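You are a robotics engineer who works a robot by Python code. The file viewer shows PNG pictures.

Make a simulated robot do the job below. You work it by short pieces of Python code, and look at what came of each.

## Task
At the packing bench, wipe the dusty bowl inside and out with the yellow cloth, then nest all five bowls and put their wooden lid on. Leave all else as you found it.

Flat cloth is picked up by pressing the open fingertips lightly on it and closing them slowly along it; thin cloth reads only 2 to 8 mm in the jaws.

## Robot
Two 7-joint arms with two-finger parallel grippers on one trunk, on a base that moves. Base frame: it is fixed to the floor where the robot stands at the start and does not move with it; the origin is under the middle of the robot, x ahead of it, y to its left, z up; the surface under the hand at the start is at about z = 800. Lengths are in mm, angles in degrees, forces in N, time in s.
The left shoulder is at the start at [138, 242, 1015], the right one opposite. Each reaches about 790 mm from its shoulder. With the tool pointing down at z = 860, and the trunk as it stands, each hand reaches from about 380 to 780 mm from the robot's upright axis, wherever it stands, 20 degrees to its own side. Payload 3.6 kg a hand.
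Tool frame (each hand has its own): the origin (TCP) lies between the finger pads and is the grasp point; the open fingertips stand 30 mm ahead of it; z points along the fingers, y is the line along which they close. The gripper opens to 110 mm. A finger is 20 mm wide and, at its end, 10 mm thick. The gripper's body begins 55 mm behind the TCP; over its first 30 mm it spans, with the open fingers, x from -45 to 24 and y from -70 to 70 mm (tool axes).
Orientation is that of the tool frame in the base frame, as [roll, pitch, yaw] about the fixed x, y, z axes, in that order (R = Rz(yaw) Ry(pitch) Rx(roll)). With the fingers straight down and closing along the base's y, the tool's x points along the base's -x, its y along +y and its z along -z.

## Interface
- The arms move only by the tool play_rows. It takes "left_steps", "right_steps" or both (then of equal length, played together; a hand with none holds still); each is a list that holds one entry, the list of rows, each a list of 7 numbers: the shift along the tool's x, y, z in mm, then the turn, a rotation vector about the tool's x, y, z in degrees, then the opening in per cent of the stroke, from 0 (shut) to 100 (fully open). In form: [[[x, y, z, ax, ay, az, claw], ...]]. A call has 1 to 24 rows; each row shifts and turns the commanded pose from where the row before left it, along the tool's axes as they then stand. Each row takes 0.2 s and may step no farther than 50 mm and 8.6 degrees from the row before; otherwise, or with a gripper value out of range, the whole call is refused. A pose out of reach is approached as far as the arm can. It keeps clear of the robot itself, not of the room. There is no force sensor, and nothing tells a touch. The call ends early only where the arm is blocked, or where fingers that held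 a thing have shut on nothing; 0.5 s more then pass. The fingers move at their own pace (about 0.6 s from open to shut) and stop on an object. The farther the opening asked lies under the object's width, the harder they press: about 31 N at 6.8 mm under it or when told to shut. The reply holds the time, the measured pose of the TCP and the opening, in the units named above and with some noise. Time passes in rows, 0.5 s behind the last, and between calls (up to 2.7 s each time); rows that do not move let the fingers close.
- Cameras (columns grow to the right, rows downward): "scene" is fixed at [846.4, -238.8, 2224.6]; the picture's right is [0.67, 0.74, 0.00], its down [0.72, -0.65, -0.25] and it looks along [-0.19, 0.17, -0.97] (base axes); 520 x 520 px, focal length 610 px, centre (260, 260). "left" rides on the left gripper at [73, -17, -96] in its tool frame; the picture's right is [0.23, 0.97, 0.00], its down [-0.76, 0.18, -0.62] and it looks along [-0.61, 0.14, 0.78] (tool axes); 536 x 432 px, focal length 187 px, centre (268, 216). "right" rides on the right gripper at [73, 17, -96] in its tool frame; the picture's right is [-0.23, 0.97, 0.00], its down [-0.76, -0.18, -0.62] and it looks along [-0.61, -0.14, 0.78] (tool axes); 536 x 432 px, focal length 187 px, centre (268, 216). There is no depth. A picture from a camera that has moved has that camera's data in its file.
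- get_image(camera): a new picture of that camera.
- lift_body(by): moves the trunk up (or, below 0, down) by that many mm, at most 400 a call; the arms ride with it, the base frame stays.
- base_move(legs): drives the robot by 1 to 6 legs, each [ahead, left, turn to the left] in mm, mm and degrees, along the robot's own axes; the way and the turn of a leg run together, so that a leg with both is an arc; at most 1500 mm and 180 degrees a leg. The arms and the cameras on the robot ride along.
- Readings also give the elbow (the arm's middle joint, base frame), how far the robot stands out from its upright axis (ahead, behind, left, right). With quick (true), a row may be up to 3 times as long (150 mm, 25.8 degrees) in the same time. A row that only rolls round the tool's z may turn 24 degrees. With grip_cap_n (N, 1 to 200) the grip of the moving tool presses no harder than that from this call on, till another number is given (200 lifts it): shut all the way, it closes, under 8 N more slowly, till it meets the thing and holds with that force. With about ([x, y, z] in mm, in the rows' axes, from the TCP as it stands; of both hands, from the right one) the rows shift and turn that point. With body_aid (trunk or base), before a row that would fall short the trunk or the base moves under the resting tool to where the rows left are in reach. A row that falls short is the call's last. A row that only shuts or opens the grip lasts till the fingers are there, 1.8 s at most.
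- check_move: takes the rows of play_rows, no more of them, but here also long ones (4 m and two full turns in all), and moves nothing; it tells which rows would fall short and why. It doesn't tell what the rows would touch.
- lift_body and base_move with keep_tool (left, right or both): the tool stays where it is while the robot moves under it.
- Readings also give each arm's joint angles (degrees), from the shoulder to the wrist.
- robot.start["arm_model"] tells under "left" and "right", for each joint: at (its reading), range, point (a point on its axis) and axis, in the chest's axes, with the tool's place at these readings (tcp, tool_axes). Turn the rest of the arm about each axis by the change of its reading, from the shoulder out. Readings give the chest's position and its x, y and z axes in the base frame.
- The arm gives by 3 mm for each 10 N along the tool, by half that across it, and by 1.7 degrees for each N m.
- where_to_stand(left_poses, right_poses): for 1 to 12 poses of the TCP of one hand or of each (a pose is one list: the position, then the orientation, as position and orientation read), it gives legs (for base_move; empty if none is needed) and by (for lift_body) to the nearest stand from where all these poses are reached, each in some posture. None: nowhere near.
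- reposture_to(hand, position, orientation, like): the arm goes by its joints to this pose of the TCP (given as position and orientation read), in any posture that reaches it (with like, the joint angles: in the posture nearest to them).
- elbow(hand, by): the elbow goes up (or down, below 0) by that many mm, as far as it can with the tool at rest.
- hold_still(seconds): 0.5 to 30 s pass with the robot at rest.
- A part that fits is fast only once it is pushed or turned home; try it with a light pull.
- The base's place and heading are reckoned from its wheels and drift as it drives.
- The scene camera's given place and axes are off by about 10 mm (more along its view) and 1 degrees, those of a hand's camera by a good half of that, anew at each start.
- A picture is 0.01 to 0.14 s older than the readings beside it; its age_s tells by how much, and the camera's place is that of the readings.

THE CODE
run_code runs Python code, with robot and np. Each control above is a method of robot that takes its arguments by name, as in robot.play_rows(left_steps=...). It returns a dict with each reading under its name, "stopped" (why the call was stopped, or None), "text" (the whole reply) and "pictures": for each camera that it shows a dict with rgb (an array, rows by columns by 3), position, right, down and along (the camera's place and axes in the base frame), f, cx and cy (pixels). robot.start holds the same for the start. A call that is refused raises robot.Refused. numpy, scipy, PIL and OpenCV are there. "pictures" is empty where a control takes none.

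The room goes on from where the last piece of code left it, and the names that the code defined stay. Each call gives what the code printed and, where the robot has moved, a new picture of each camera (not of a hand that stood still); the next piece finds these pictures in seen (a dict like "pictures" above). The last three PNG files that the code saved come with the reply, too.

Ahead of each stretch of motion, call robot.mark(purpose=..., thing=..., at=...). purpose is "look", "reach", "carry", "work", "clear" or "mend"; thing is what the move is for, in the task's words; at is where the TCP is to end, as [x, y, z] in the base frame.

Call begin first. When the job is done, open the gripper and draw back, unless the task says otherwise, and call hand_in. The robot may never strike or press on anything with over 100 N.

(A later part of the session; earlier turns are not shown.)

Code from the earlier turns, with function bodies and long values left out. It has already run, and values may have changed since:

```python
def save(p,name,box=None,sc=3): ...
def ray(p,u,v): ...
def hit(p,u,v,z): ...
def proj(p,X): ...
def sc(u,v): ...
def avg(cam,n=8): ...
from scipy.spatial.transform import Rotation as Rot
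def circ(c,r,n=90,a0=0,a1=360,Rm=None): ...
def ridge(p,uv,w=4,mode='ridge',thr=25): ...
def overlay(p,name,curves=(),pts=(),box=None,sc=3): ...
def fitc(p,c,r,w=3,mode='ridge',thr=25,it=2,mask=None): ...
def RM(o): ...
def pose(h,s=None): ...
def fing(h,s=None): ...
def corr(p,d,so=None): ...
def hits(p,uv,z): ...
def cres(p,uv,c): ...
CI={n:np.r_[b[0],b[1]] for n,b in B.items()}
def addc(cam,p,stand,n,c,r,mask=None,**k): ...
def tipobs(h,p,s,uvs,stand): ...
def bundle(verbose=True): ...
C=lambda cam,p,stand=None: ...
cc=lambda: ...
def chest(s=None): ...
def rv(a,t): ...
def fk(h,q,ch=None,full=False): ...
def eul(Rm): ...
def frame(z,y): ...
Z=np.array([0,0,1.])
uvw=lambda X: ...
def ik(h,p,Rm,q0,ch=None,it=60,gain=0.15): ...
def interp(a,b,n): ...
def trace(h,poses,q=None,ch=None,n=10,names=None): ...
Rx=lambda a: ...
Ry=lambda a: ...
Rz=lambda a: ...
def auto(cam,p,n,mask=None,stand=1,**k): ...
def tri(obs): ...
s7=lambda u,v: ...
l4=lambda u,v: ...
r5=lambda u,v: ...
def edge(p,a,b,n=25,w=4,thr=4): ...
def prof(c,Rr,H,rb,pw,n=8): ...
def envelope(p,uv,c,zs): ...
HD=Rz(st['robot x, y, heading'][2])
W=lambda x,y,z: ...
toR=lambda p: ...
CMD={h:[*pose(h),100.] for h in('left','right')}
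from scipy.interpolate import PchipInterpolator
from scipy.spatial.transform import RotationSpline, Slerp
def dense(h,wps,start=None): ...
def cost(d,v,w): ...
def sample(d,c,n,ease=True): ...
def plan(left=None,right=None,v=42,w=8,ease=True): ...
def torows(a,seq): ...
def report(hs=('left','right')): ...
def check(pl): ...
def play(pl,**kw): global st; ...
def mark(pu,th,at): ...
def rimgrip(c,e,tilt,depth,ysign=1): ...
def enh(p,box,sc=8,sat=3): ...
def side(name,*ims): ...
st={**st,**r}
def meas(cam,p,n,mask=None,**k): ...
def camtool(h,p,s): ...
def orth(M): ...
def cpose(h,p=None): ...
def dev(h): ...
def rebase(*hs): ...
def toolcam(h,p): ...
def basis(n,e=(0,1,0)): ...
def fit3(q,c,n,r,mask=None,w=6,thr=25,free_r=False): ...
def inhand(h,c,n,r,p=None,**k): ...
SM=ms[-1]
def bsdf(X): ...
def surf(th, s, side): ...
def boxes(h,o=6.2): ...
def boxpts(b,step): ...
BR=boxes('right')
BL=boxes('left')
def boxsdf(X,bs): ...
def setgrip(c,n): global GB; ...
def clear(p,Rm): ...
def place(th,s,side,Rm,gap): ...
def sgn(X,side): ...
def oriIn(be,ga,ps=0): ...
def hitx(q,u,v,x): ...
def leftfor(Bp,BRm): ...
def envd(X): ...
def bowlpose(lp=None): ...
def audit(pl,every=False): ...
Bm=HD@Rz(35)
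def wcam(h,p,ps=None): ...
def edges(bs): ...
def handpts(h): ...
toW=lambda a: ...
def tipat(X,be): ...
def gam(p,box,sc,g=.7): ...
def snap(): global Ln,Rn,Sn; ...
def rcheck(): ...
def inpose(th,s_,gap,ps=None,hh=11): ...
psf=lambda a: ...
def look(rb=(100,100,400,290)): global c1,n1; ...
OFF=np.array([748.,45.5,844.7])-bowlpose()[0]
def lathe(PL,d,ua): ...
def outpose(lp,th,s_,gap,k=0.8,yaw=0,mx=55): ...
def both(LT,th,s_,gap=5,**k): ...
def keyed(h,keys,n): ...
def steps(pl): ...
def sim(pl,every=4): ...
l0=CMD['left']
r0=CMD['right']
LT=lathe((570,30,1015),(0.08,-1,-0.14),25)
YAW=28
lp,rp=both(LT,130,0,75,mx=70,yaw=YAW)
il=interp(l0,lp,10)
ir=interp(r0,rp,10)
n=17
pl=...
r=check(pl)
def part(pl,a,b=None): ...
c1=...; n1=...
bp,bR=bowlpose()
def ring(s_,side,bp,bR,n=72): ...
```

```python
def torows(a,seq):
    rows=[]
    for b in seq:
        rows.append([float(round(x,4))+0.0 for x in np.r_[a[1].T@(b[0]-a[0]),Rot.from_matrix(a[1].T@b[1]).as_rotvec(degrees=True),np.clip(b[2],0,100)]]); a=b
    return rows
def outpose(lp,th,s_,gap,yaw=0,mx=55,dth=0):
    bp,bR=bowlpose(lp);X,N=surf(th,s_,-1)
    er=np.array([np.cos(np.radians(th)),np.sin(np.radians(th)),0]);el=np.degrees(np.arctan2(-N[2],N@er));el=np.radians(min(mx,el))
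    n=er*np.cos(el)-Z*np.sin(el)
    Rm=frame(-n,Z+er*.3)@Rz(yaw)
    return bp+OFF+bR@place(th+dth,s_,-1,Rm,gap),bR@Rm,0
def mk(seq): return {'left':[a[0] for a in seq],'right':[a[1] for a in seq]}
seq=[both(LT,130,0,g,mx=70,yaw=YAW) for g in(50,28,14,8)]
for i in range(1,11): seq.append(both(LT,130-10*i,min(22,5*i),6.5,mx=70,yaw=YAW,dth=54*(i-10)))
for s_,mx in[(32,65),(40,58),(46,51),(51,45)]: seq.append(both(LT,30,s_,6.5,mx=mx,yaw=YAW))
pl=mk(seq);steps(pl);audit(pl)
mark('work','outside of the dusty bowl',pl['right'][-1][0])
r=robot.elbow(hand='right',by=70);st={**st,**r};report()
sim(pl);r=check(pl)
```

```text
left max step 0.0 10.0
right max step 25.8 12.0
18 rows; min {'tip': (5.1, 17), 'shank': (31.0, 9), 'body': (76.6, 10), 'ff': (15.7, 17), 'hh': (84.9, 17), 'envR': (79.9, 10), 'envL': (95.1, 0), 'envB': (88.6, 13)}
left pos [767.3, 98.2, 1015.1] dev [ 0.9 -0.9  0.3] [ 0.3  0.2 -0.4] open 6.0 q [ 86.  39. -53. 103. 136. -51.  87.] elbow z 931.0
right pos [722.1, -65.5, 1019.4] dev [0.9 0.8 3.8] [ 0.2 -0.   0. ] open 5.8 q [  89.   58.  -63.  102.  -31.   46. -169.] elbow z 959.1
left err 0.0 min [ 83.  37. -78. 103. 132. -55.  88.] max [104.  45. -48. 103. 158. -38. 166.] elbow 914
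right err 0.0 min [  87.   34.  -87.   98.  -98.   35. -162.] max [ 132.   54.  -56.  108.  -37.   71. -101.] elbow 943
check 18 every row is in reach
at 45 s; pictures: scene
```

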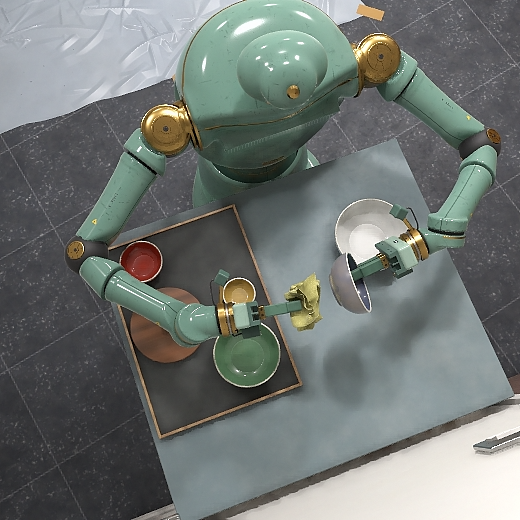

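```python
YAW=34
def outpose(lp,th,s_,gap,yaw=0,mx=55,dth=0):
    bp,bR=bowlpose(lp);t2=th+(dth*.5 if s_>30 else 0)
    er=np.array([np.cos(np.radians(t2)),np.sin(np.radians(t2)),0]);el=np.radians(mx)
    Rm=frame(-(er*np.cos(el)-Z*np.sin(el)),Z+er*.3)@Rz(yaw)
    return bp+OFF+bR@place(th+dth,s_,-1,Rm,gap),bR@Rm,0
seq=[both(LT,130,0,g,mx=70,yaw=y) for g,y in((50,31),(28,34),(14,34),(8,34))]
for i in range(1,11): seq.append(both(LT,130-8.5*i,min(22,5*i),6.5,mx=70-.6*i,yaw=YAW,dth=54*(i-10)))
for s_,mx,dt in[(32,57,0),(42,50,-3),(50,43,-8)]: seq.append(both(LT,45,s_,6.5,mx=mx,yaw=YAW,dth=dt))
pl=mk(seq);steps(pl);audit(pl);r=check(pl)
def look2():
    global c1,n1
    snap();c1,n1,q=inhand('left',GB[0],GB[1][:,2],60.6,Ln,thr=12)
    side('a.png',gam(Ln,(90,70,300,270),3),gam(Sn,(290,220,400,330),6,1));gam(Rn,(100,40,450,290),3).save('b.png')
if 'every row' in r['text']:
    play(pl);look2()
```

```text
left max step 0.0 8.5
right max step 25.0 7.4
17 rows; min {'tip': (4.9, 16), 'shank': (29.9, 11), 'body': (73.5, 10), 'ff': (20.3, 16), 'hh': (90.4, 16), 'envR': (88.9, 10), 'envL': (95.1, 0), 'envB': (100.5, 13)}
check 17 every row is in reach
t 49.8 chest z 1021.6
left pos [764.7, 96.4, 1015.1] dev [-1.5 -1.7  0.7] [ 0.   0.2 -0.2] open 6.0 q [ 99.  44. -72. 103. 152. -40. 156.] elbow z 982.7
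right pos [750.7, 32.7, 1057.1] dev [-0.7  1.2  1.5] [-0.  -0.2 -0.1] open 6.4 q [ 152.   36. -114.  108.  -76.   40.  -89.] elbow z 1191.5
in hand: c [ -1.1 -55.4  18. ] d [ 0.8  1.3 -2.4] n [-0.022, -0.291, -0.957] angle change 2.1 87 0.34
at 50 s; pictures: scene, right, left, a.png, b.png
```

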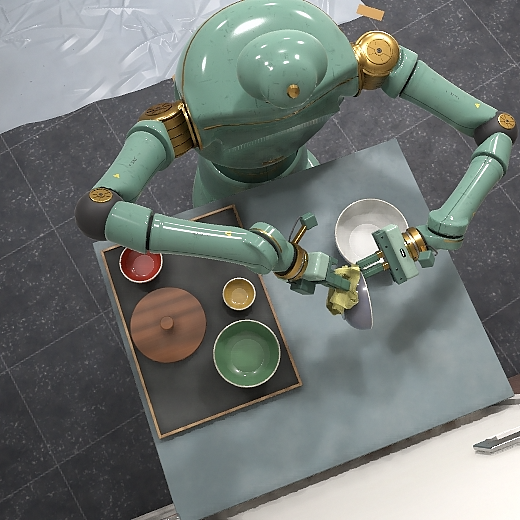

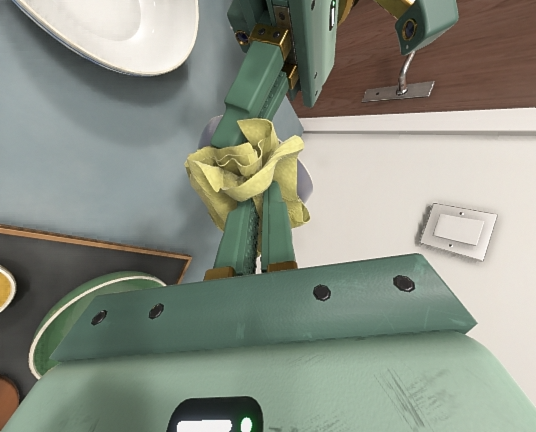

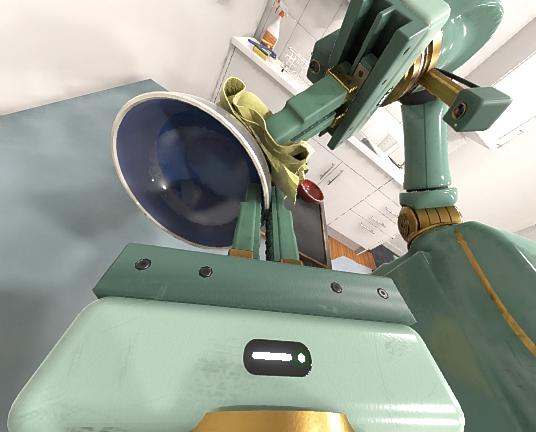

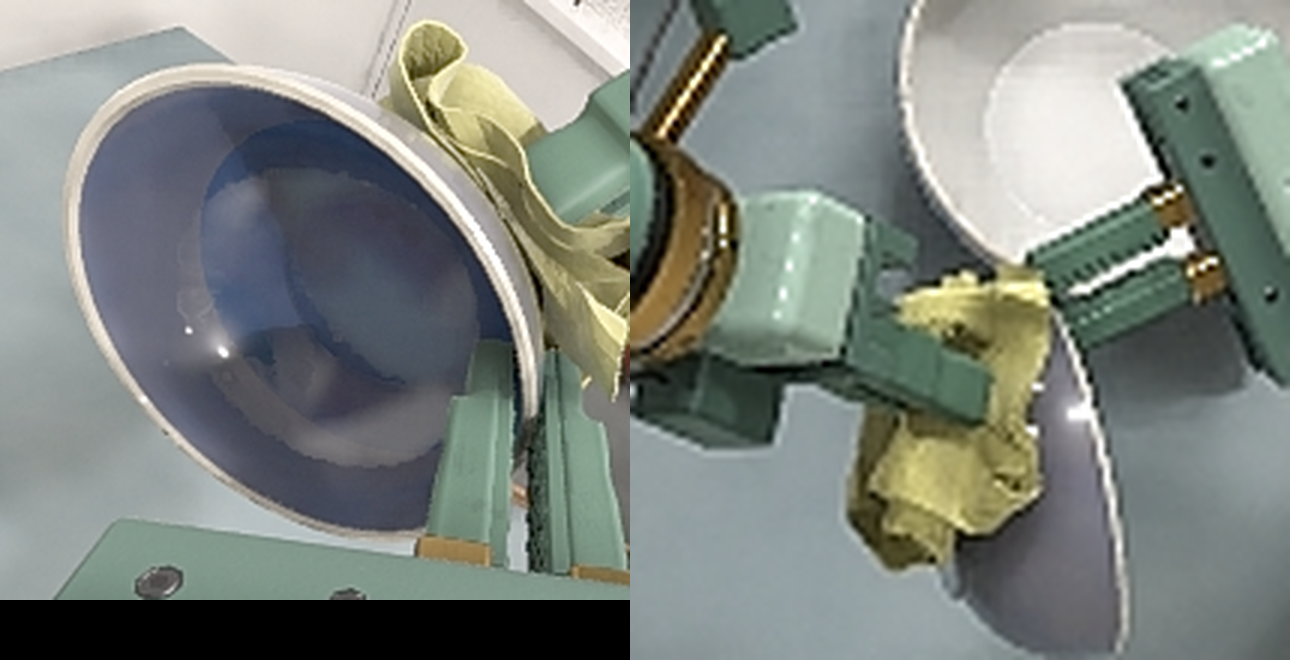

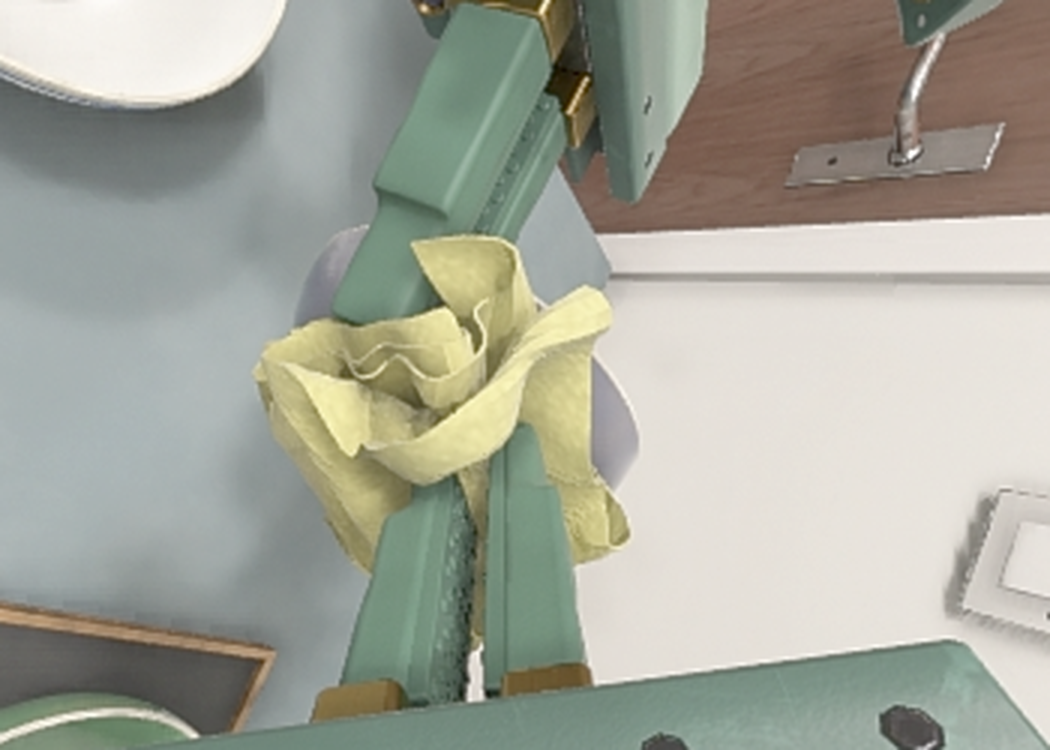

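```python
setgrip(c1,n1); YAW=30
seq=[both(LT,th,50,7.5,mx=42,yaw=YAW,dth=float(np.interp(th,[45,100],[-8,0]))) for th in np.linspace(53,335,22)]
pl=mk(seq);steps(pl);audit(pl);sim(pl);r=check(pl)
if 'every row' in r['text']:
    mark('work','outside of the dusty bowl',pl['right'][-1][0]);play(pl);look2()
```

```text
left max step 0.0 13.4
right max step 11.7 4.2
22 rows; min {'tip': (5.8, 2), 'shank': (34.8, 2), 'body': (90.8, 2), 'ff': (2.6, 21), 'hh': (84.9, 21), 'envR': (157.2, 21), 'envL': (58.6, 16), 'envB': (60.8, 19)}
left err 0.0 min [  65.    7.  -69.  103.  117. -100.  -90.] max [ 97.  44. -10. 103. 149. -42. 151.] elbow 818
right err 0.0 min [ 120.   35. -112.  105.  -93.   42. -139.] max [152.  53. -74. 109. -60.  74. -87.] elbow 1061
check 22 every row is in reach
t 55.2 chest z 1021.2
left pos [767.3, 99.1, 1015.1] dev [ 0.7 -0.8  2.1] [12.2 39.1  5.7] open 6.0 q [ 70.  20. -24. 103. 121. -80. -57.] elbow z 847.9
right pos [693.1, 46.3, 1049.5] dev [-28.4  -3.6  12.8] [ 5.  -1.2 11.3] open 6.1 q [ 140.   41.  -97.  107.  -69.   64. -132.] elbow z 1140.6
STOPPED t: 55.2
left_position: [767.3, 99.1, 1015.1]
left_orientation: [100.9, 40.7, -10.0]
left_opening: 6.0
left_joint angles: [69.7, 20.5, -24.1, 102.8, 120.7, -80.1, -57.3]
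left_elbow: [706.9, 453.9, 847.9]
right_position: [693.1, 46.3, 1049.5]
right_orientation: [136.4, 4.3, 154.0]
right_opening: 6.1
right_joint angles: [139.9, 40.9, -96.6, 106.6, -68.7, 63.5, -131.6]
right_elbow: [408.0, -247.0, 1140.6]
left joints allow a turn about the tool's z of: [130.0, -270.0]
right joints allow a turn about the tool's z of: [330.0, -40.0]
trunk travel left (down, up): [-135.0, 628.0]
robot x, y, heading: [220.9, 279.3, -21.3]
stands out: [629.0, 293.0, 410.0, 489.0]
chest position: [336.6, 233.4, 1021.2]
chest axes: [[0.8787, -0.3427, -0.3324], [0.3633, 0.9317, -0.0001], [0.3097, -0.1207, 0.9431]]
stopped in row 21 (left hand): the arm was blocked; the commanded pose is now the measured one
in hand: c [ -2.3 -56.1  20.1] d [-1.2 -0.7  2.2] n [-0.016, -0.257, -0.966] angle change 2.1 56 0.32
at 56 s; pictures: scene, right, left, a.png, b.png
```

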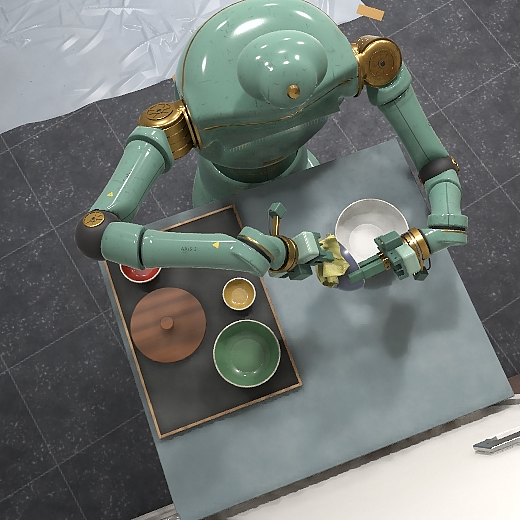

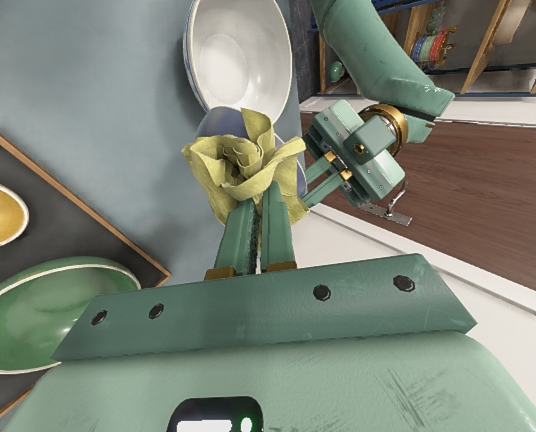

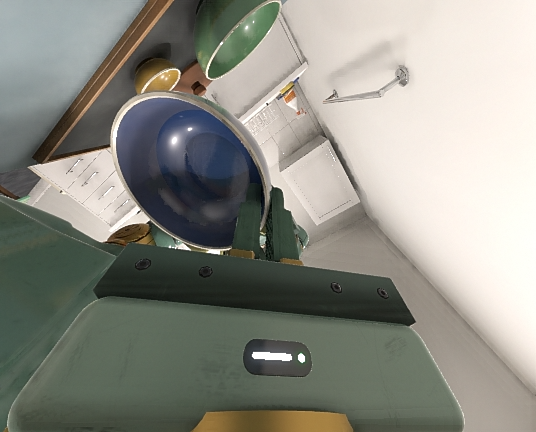

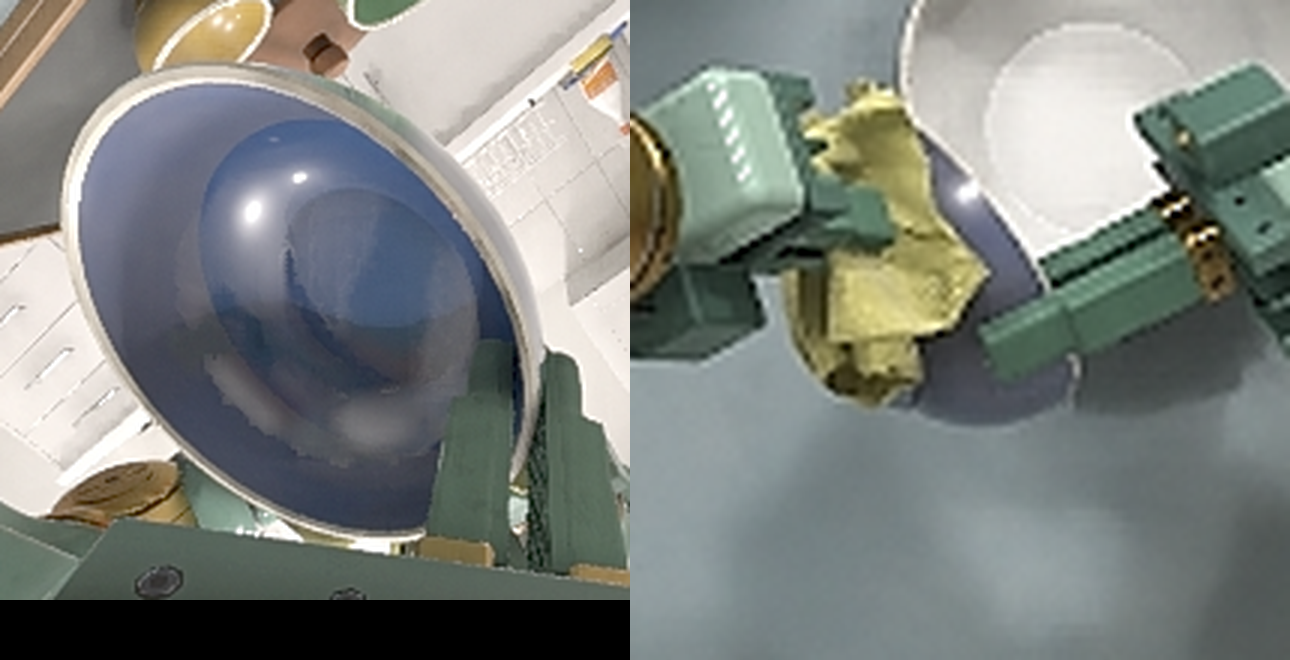

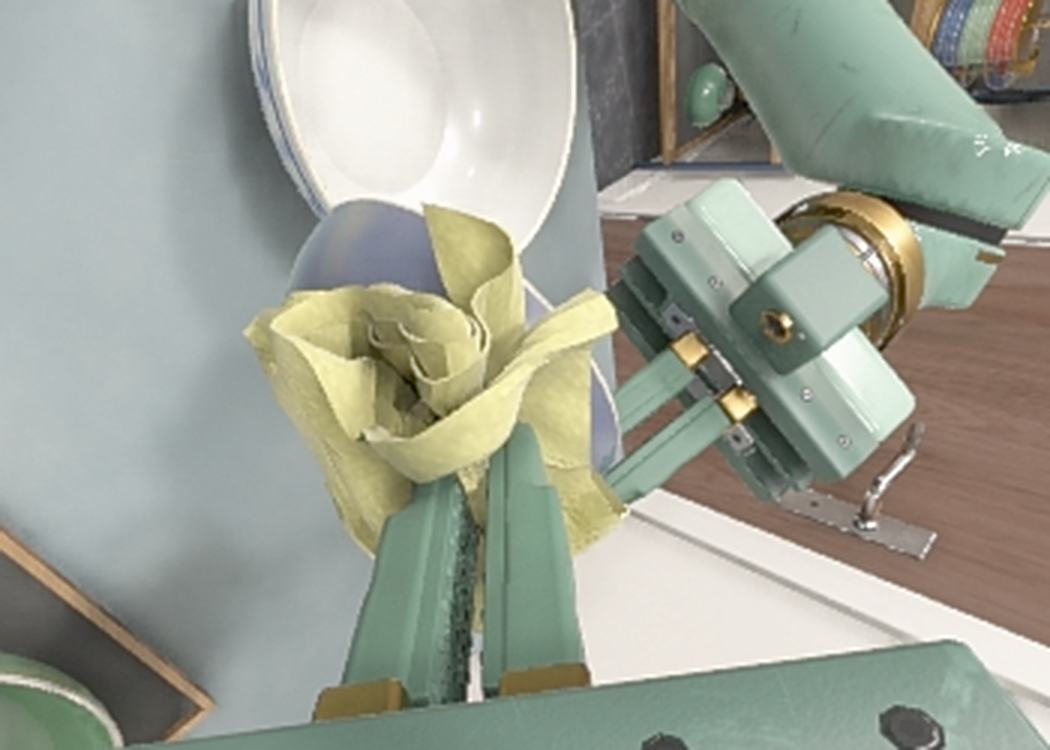

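```python
meas('scene',Sn,'white',lambda u,v:v<228,w=3,thr=12)
print(toR(st['left_elbow']))
def rebase(*hs):
    for h in hs or ('left','right'):
        a=cpose(h);b=pose(h);CMD[h][0]=(a[0]+b[0])/2;CMD[h][1]=orth(a[1]+b[1])
rebase()
setgrip(c1,n1)
rl=Rot.from_matrix(LT[1].T@CMD['left'][1]).as_rotvec(degrees=True);print(rl,CMD['left'][0]-LT[0]);TH=rl[2]%360
LT=(CMD['left'][0].copy(),CMD['left'][1]@Rz(-TH),LT[2])
bp,bR=bowlpose(); print(TH,clear(bR.T@(CMD['right'][0]-bp),bR.T@CMD['right'][1]),clear(bR.T@(CMD['right'][0]-bp-OFF),bR.T@CMD['right'][1]))
overlay(wcam('right',Rn),'b.png',[ring(s_,-1,bp,bR) for s_ in(70,SM)]+[edges(BL[:2])@CMD['left'][1].T+CMD['left'][0]],[],(170,80,380,240),6)
overlay(C('scene',Sn),'c.png',[edges(BR[:1])@CMD['right'][1].T+CMD['right'][0],circ(bp,60.6,Rm=bR)],[],(290,220,400,310),8)
```

```text
scene white [711.8 223.6 863.7] d [-0.1  0.4] 84.2 40 0.25
[383.7 338.6 847.9]
[  0.3  -0.  -66.3] [0.8 0.2 1.2]
293.717899068747 {'tip': np.float64(6.716992935089243), 'shank': np.float64(35.708098230874114), 'body': np.float64(91.70700189933821), 'ff': np.float64(38.60372525463099), 'hh': np.float64(104.64000904751757)} {'tip': np.float64(7.3762935879033265), 'shank': np.float64(36.37762253153193), 'body': np.float64(92.36931831477477), 'ff': np.float64(40.76477231792684), 'hh': np.float64(105.4082377392604)}
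at 56 s; pictures: b.png, c.png
```

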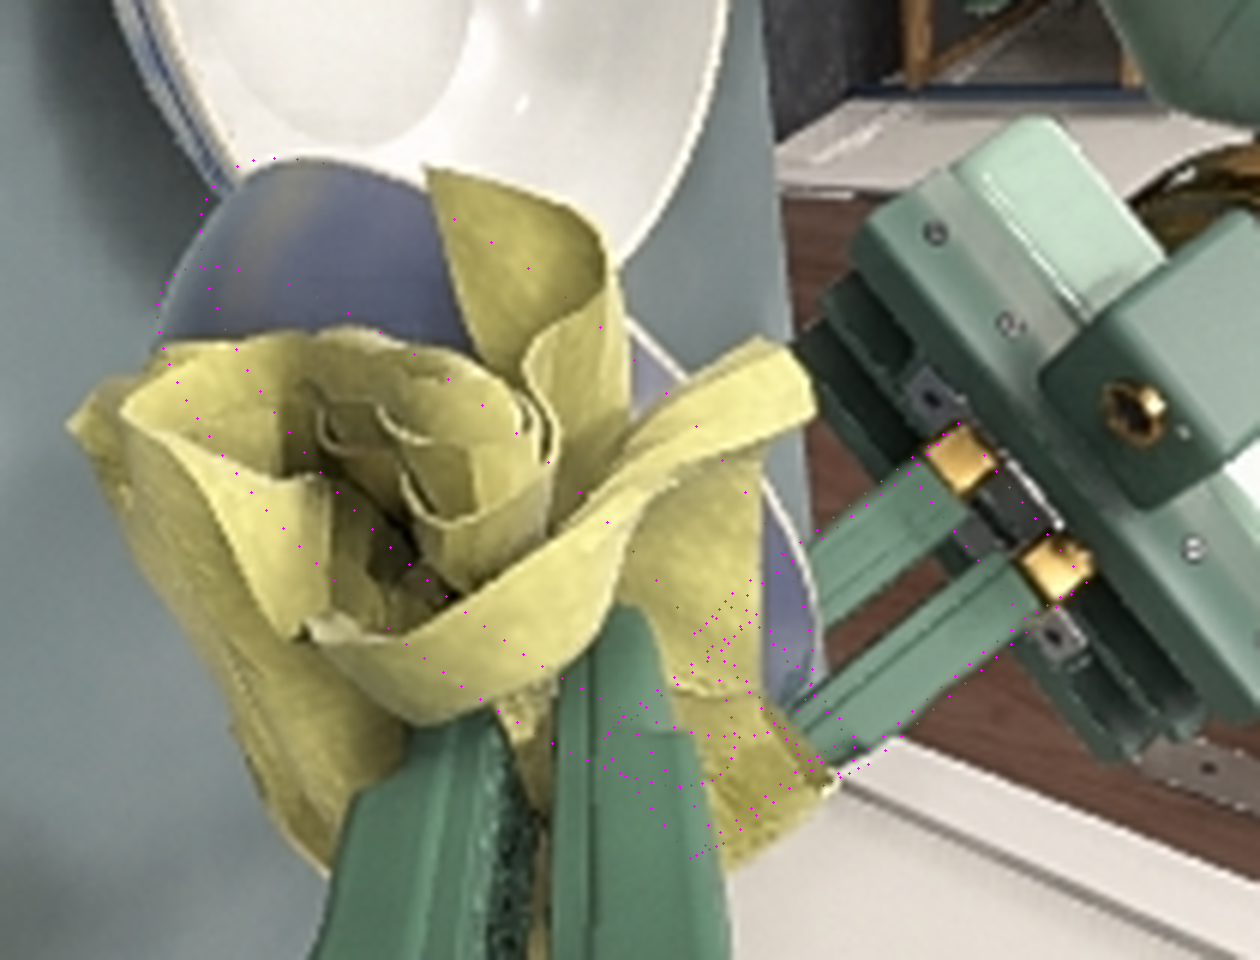

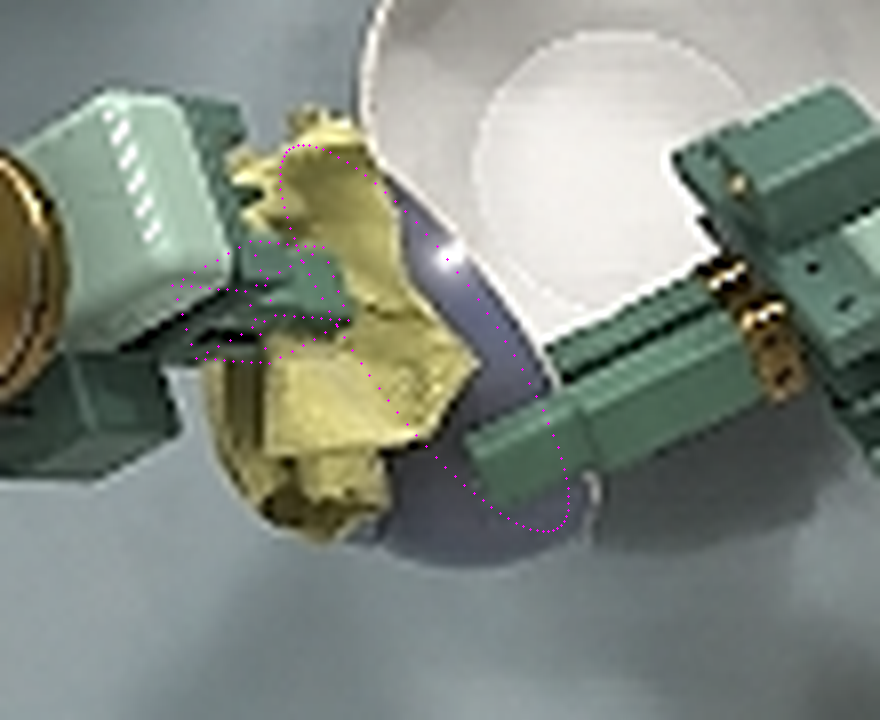

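```python
def sim(pl):
    lo=1e9
    for h,s_ in pl.items():
        q=np.array(st[h+'_joint angles']);m=0;Q=[];E=[]
        for a in s_:
            q,e=ik(h,a[0],a[1],q,gain=.03);m=max(m,e);Q.append(q);E.append(fk(h,q,None,True)[2][3][2])
        Q=np.array(Q);print(h,'err',round(m,1),'min',Q.min(0).round(),'max',Q.max(0).round(),'elbow',np.round(E[::3]+E[-1:]));lo=min(lo,min(E))
    return lo
OFF=np.array([1.5,0,0])
seq=[both(LT,TH,s_,7,mx=mx,yaw=YAW,dth=dt) for s_,mx,dt in[(50,40,13),(54,36,25),(63,29,26),(71,23,26)]]
seq+=[both(LT,th,71,7,mx=20,yaw=YAW,dth=float(np.interp(th,[45,100,200,TH],[-4,0,0,26]))) for th in np.linspace(TH-8,45,20)]
pl=mk(seq);steps(pl);audit(pl);lo=sim(pl);r=check(pl)
if 'every row' in r['text'] and lo>845:
    mark('work','outside of the dusty bowl',pl['right'][-1][0]);play(pl);look2()
```

```text
left max step 0.0 12.7
right max step 15.8 8.1
24 rows; min {'tip': (6.1, 17), 'shank': (35.1, 17), 'body': (91.1, 17), 'ff': (21.0, 23), 'hh': (84.4, 23), 'envR': (173.6, 0), 'envL': (60.1, 6), 'envB': (62.7, 0)}
left err 0.0 min [ 70.  21. -72. 103. 121. -80. -57.] max [100.  44. -24. 103. 152. -41. 156.] elbow [846. 846. 859. 878. 898. 921. 944. 967. 984.]
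right err 0.0 min [ 140.   20. -103.   87.  -93.   69. -133.] max [150.  43. -89. 105. -67.  87. -94.] elbow [1148. 1201. 1194. 1171. 1161. 1169. 1187. 1201. 1206.]
check 24 every row is in reach
t 61.1 chest z 1020.5
left pos [768.3, 99.9, 1015.8] dev [ 0.8  1.4 -0.5] [-0.1  0.2 -0. ] open 6.0 q [102.  45. -75. 103. 154. -40. 154.] elbow z 992.4
right pos [763.3, 60.7, 1075.5] dev [ 0.6 -1.9 -0. ] [-0.1  0.  -0.4] open 6.0 q [ 156.   19. -110.   92.  -84.   71.  -94.] elbow z 1229.8
in hand: c [ -1.4 -56.6  19.2] d [ 0.9 -0.5 -0.9] n [-0.003, -0.293, -0.956] angle change 2.3 69 0.34
at 61 s; pictures: scene, right, left, a.png, b.png
```

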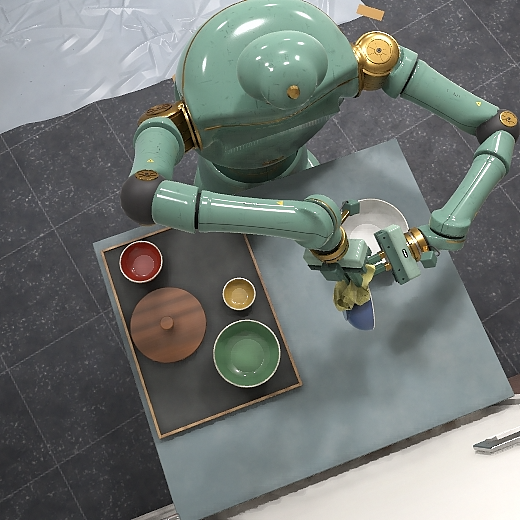

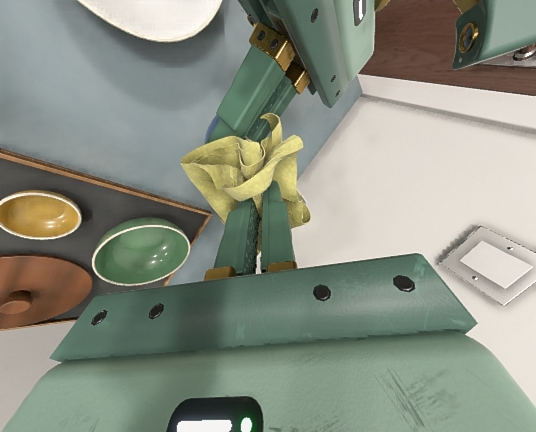

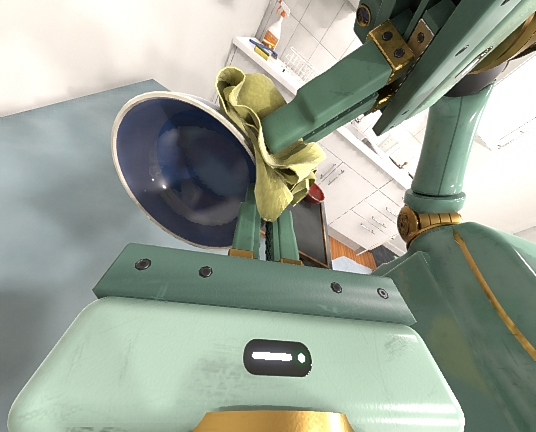

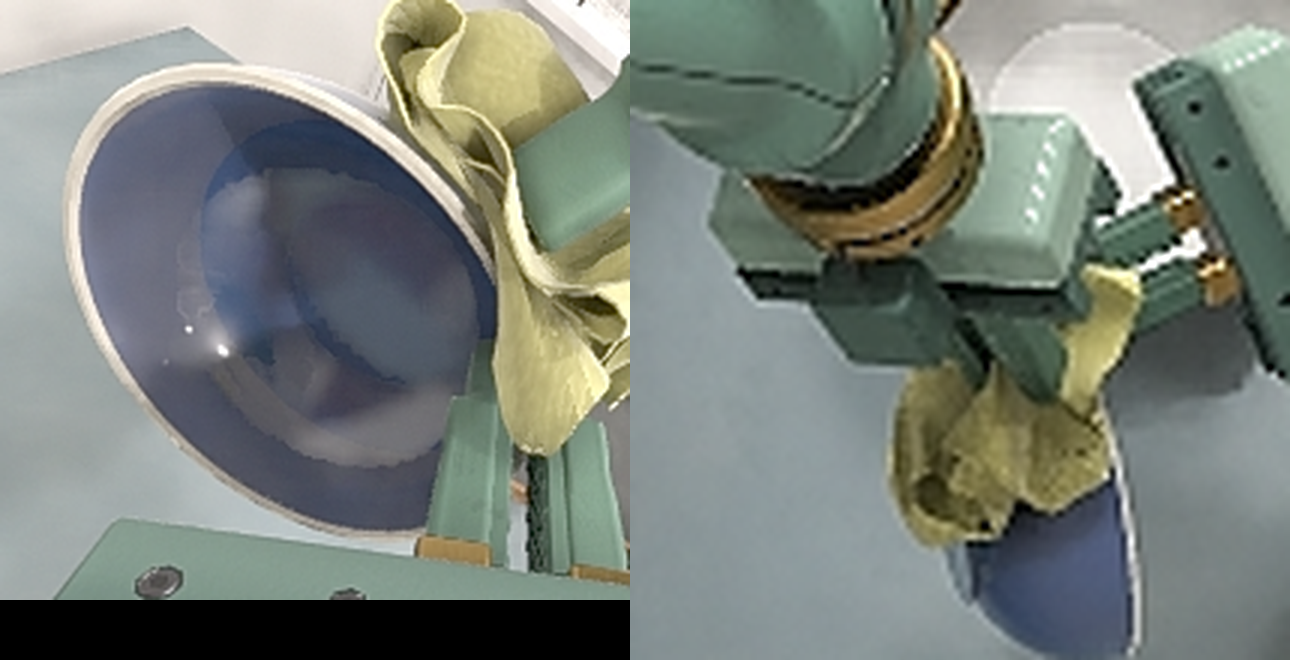

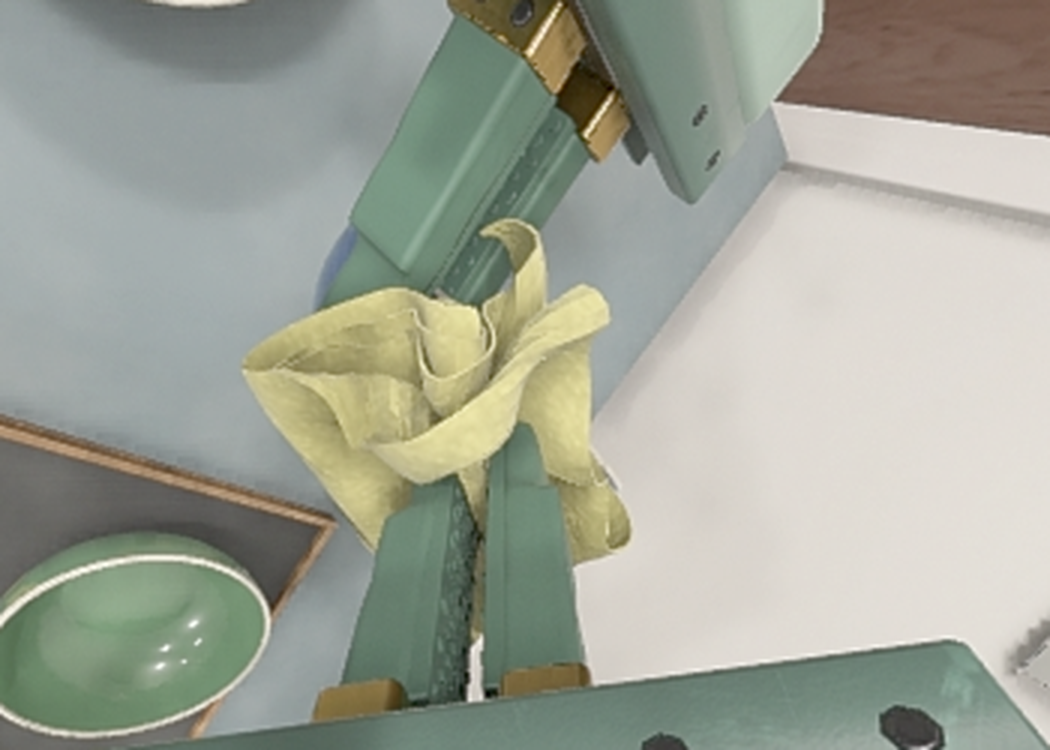

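```python
setgrip(np.array([-1.6,-56.7,19.9]),np.array([-.01,-.265,-.964]))
Bp=W(580,-45,845.3);Bm=HD@Rz(168)
l1=leftfor(Bp,Bm);l0=CMD['left'];r0=CMD['right']
print(Rot.from_matrix(l0[1].T@l1[1]).magnitude()*57.3)
PS=65;Bm2=HD@Rz(40)
Rin=Bm2@oriIn(27,0,PS); rh=(W(500,-215,1010),Rin,0)
il=interp(l0,l1,10);ir=interp(r0,rh,10)
n=17
pl={'left':keyed('left',[(2,l0),(8,(l0[0]*.5+l1[0]*.5+Z*35-HD[:,1]*10,il[5][1])),(13,(l1[0]+Z*45,l1[1])),(16,(l1[0]+Z*5,l1[1])),(n,l1)],n),
    'right':keyed('right',[(2,(r0[0]-r0[1][:,2]*35-HD[:,1]*25,r0[1])),(6,(W(520,-170,1075),ir[5][1])),(10,rh)],n)}
steps(pl);audit(pl);lo=sim(pl);r=check(pl)
```

```text
90.6178258310651
left max step 17.8 9.1
right max step 40.4 7.5
17 rows; min {'tip': (31.4, 0), 'shank': (60.4, 0), 'body': (116.4, 0), 'ff': (40.8, 0), 'hh': (70.7, 11), 'envR': (123.5, 9), 'envL': (16.9, 16), 'envB': (0.7, 16)}
left err 0.0 min [ 101.   -8. -134.   99.  134.  -59.  154.] max [156.  44. -74. 103. 154. -40. 171.] elbow [ 989. 1038. 1118. 1188. 1228. 1216. 1214.]
right err 0.0 min [ 150.   21. -109.   92.  -97.   75. -159.] max [ 160.   62. -104.  123.  -83.   88.  -98.] elbow [1232. 1212. 1167. 1131. 1126. 1122. 1121.]
check 17 every row is in reach
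at 61 s; pictures: scene
```

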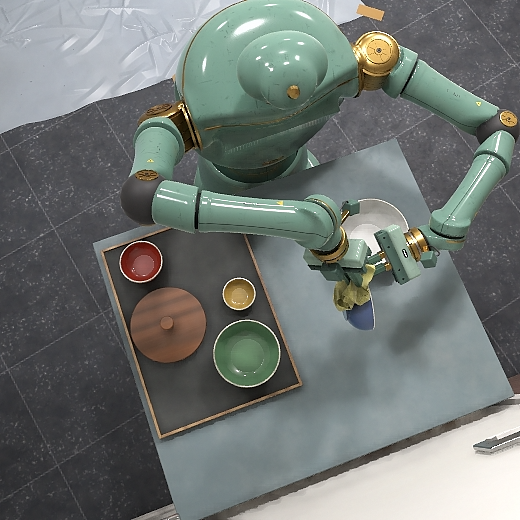

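```python
Bp=W(580,-45,845.8);Bm=HD@Rz(162)
l1=leftfor(Bp,Bm);il=interp(l0,l1,10)
pl['left']=keyed('left',[(1,l0),(8,(l0[0]*.5+l1[0]*.5+Z*35-HD[:,1]*10,il[5][1])),(13,(l1[0]+Z*45,l1[1])),(16,(l1[0]+Z*5,l1[1])),(n,l1)],n)
steps(pl);audit(pl);lo=sim(pl);r=check(pl)
if 'every row' in r['text'] and lo>900:
    mark('carry','dusty bowl',l1[0]);play(pl);look2()
    bp,bR=bowlpose();print(bp,CMD['left'][0]+CMD['left'][1]@c1,CMD['left'][1]@n1*100)
    rcheck()
```

```text
left max step 17.7 7.9
right max step 40.4 7.5
17 rows; min {'tip': (31.4, 0), 'shank': (60.4, 0), 'body': (116.4, 0), 'ff': (40.8, 0), 'hh': (75.4, 11), 'envR': (123.5, 9), 'envL': (17.4, 16), 'envB': (1.2, 16)}
left err 0.0 min [ 102.   -1. -129.   99.  126.  -65.  154.] max [151.  44. -74. 103. 154. -40. 171.] elbow [ 989. 1047. 1100. 1162. 1211. 1199. 1197.]
right err 0.0 min [ 150.   21. -109.   92.  -97.   75. -159.] max [ 160.   62. -104.  123.  -83.   88.  -98.] elbow [1232. 1212. 1167. 1131. 1126. 1122. 1121.]
check 17 every row is in reach
t 65.4 chest z 1022.8
left pos [703.3, 63.4, 849.5] dev [ 0.5 -0.9 -0.2] [-0.1 -0.2  0.3] open 6.0 q [ 147.   -0. -128.  102.  124.  -54.  173.] elbow z 1192.4
right pos [610.1, -104.1, 1009.9] dev [-0.3  0.5  0.4] [-0.   0.4 -0.3] open 6.0 q [ 148.   62. -101.  123.  -99.   90. -159.] elbow z 1118.3
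in hand: c [ -1.8 -56.2  20.4] d [-0.2  0.5  0.5] n [-0.014, -0.261, -0.965] angle change 0.3 96 0.19
[748.2  24.9 845.8] [748.1  25.3 845.1] [ -0.    0.5 100. ]
in hand: c [-40.1 105.8 221.4] d [-3.2  1.7 -2.3] n [-0.402, 0.183, -0.897] angle change 0.8 77 0.24
bowl by right cmd [750.2  25.8 849.6] d [2.  0.8 3.8] [-0.012, -0.008, 1.0]
at 66 s; pictures: scene, right, left, a.png, b.png
```

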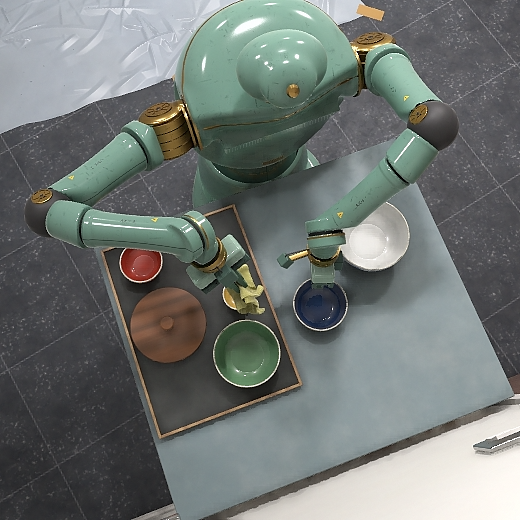

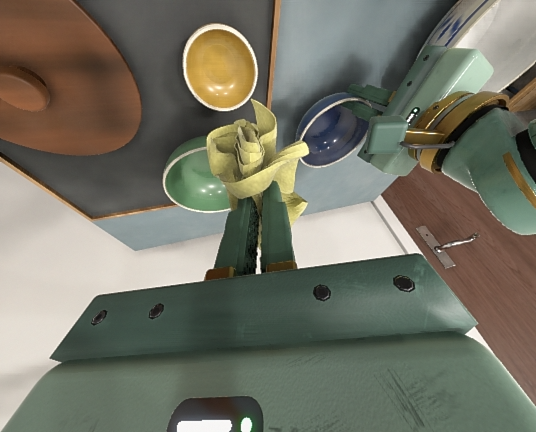

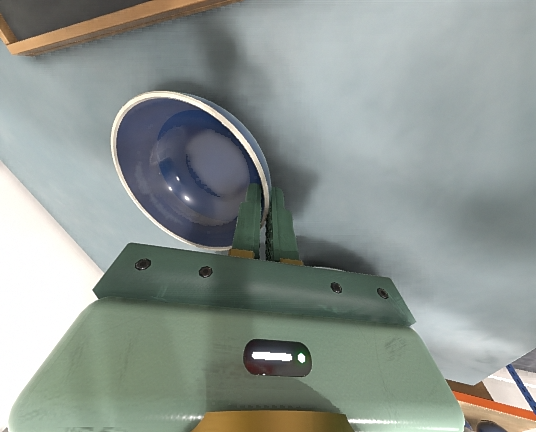

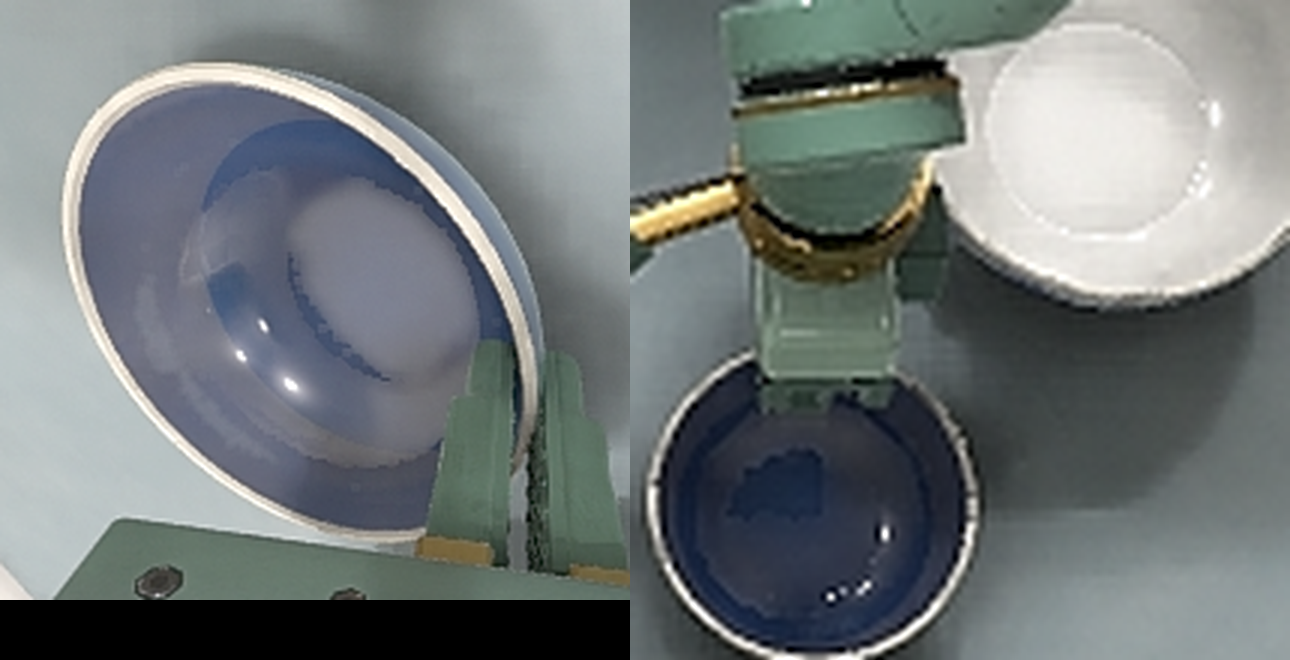

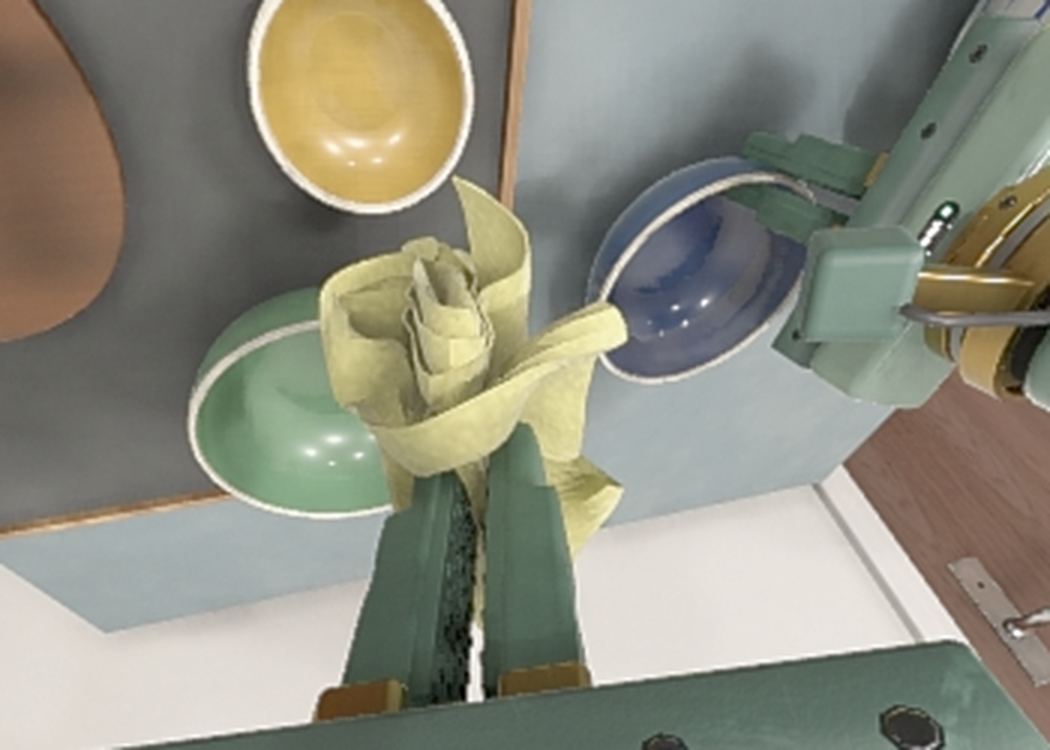

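```python
setgrip(c1,n1);Bp=bowlpose()[0];l0=CMD['left']
ph0=np.degrees(np.arctan2(*(HD.T@bowlpose()[1][:,0])[[1,0]]));print(ph0)
sl=[(l0[0],l0[1],24)]+[(*leftfor(Bp,HD@Rz(a)),24) for a in np.r_[np.linspace(ph0-4,44,15),40]]
l1=sl[-1][:2];sl+=[(*l1,15),(*l1,11),(*l1,0),(*l1,0)]
Bm=HD@Rz(40);n=len(sl)
Rin=oriIn(27,0,PS); r1=(Bp+Bm@(np.array([-28,0,65])-Rin[:,2]*30),Bm@Rin,0)
pl={'left':sl,'right':keyed('right',[(12,CMD['right']),(n,r1)],n)}
steps(pl);audit(pl);lo=sim(pl);r=check(pl)
if 'every row' in r['text'] and lo>900:
    mark('reach','dusty bowl',l1[0]);play(pl);look2()
    rcheck()
```

```text
162.19657838154401
left max step 8.5 8.2
right max step 26.8 0.0
21 rows; min {'tip': (59.9, 20), 'shank': (81.8, 20), 'body': (129.3, 20), 'ff': (33.2, 20), 'hh': (61.7, 20), 'envR': (96.4, 18), 'envL': (17.4, 0), 'envB': (0.4, 0)}
left err 0.0 min [ 111.   -1. -128.   50.  121. -111.   32.] max [148.  18. -90. 103. 144. -53. 172.] elbow [1195. 1170. 1126. 1085. 1055. 1034. 1029. 1027.]
right err 0.0 min [ 130.   36. -100.  115. -112.   79. -159.] max [ 147.   63.  -96.  123.  -99.   91. -136.] elbow [1116. 1114. 1112. 1110. 1109. 1113. 1114. 1110.]
check 21 every row is in reach
t 70.4 chest z 1021.7
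left pos [805.9, 43.5, 849.6] dev [-0.2 -1.8 -0. ] [0.1 0.4 0. ] open 6.2 q [ 114.    1.  -95.   50.  147. -109.   30.] elbow z 1036.4
right pos [708.1, 12.9, 936.9] dev [-1.6  0.2 -0.9] [-0.  -0.2 -0.5] open 6.0 q [ 134.   35. -102.  115. -109.   75. -133.] elbow z 1125.9
in hand: c [ -1.9 -56.5  19.5] d [-0.1 -0.3 -1. ] n [-0.001, -0.258, -0.966] angle change 0.8 67 0.2
in hand: c [ 0.8 -1.4 99.4] d [-3.4  0.5 -1.2] n [-0.408, 0.203, -0.89] angle change 0.7 78 0.2
bowl by right cmd [750.6  25.2 847.7] d [ 2.6 -0.1  2.5] [-0.002, 0.012, 1.0]
at 72 s; pictures: scene, right, left, a.png, b.png
```

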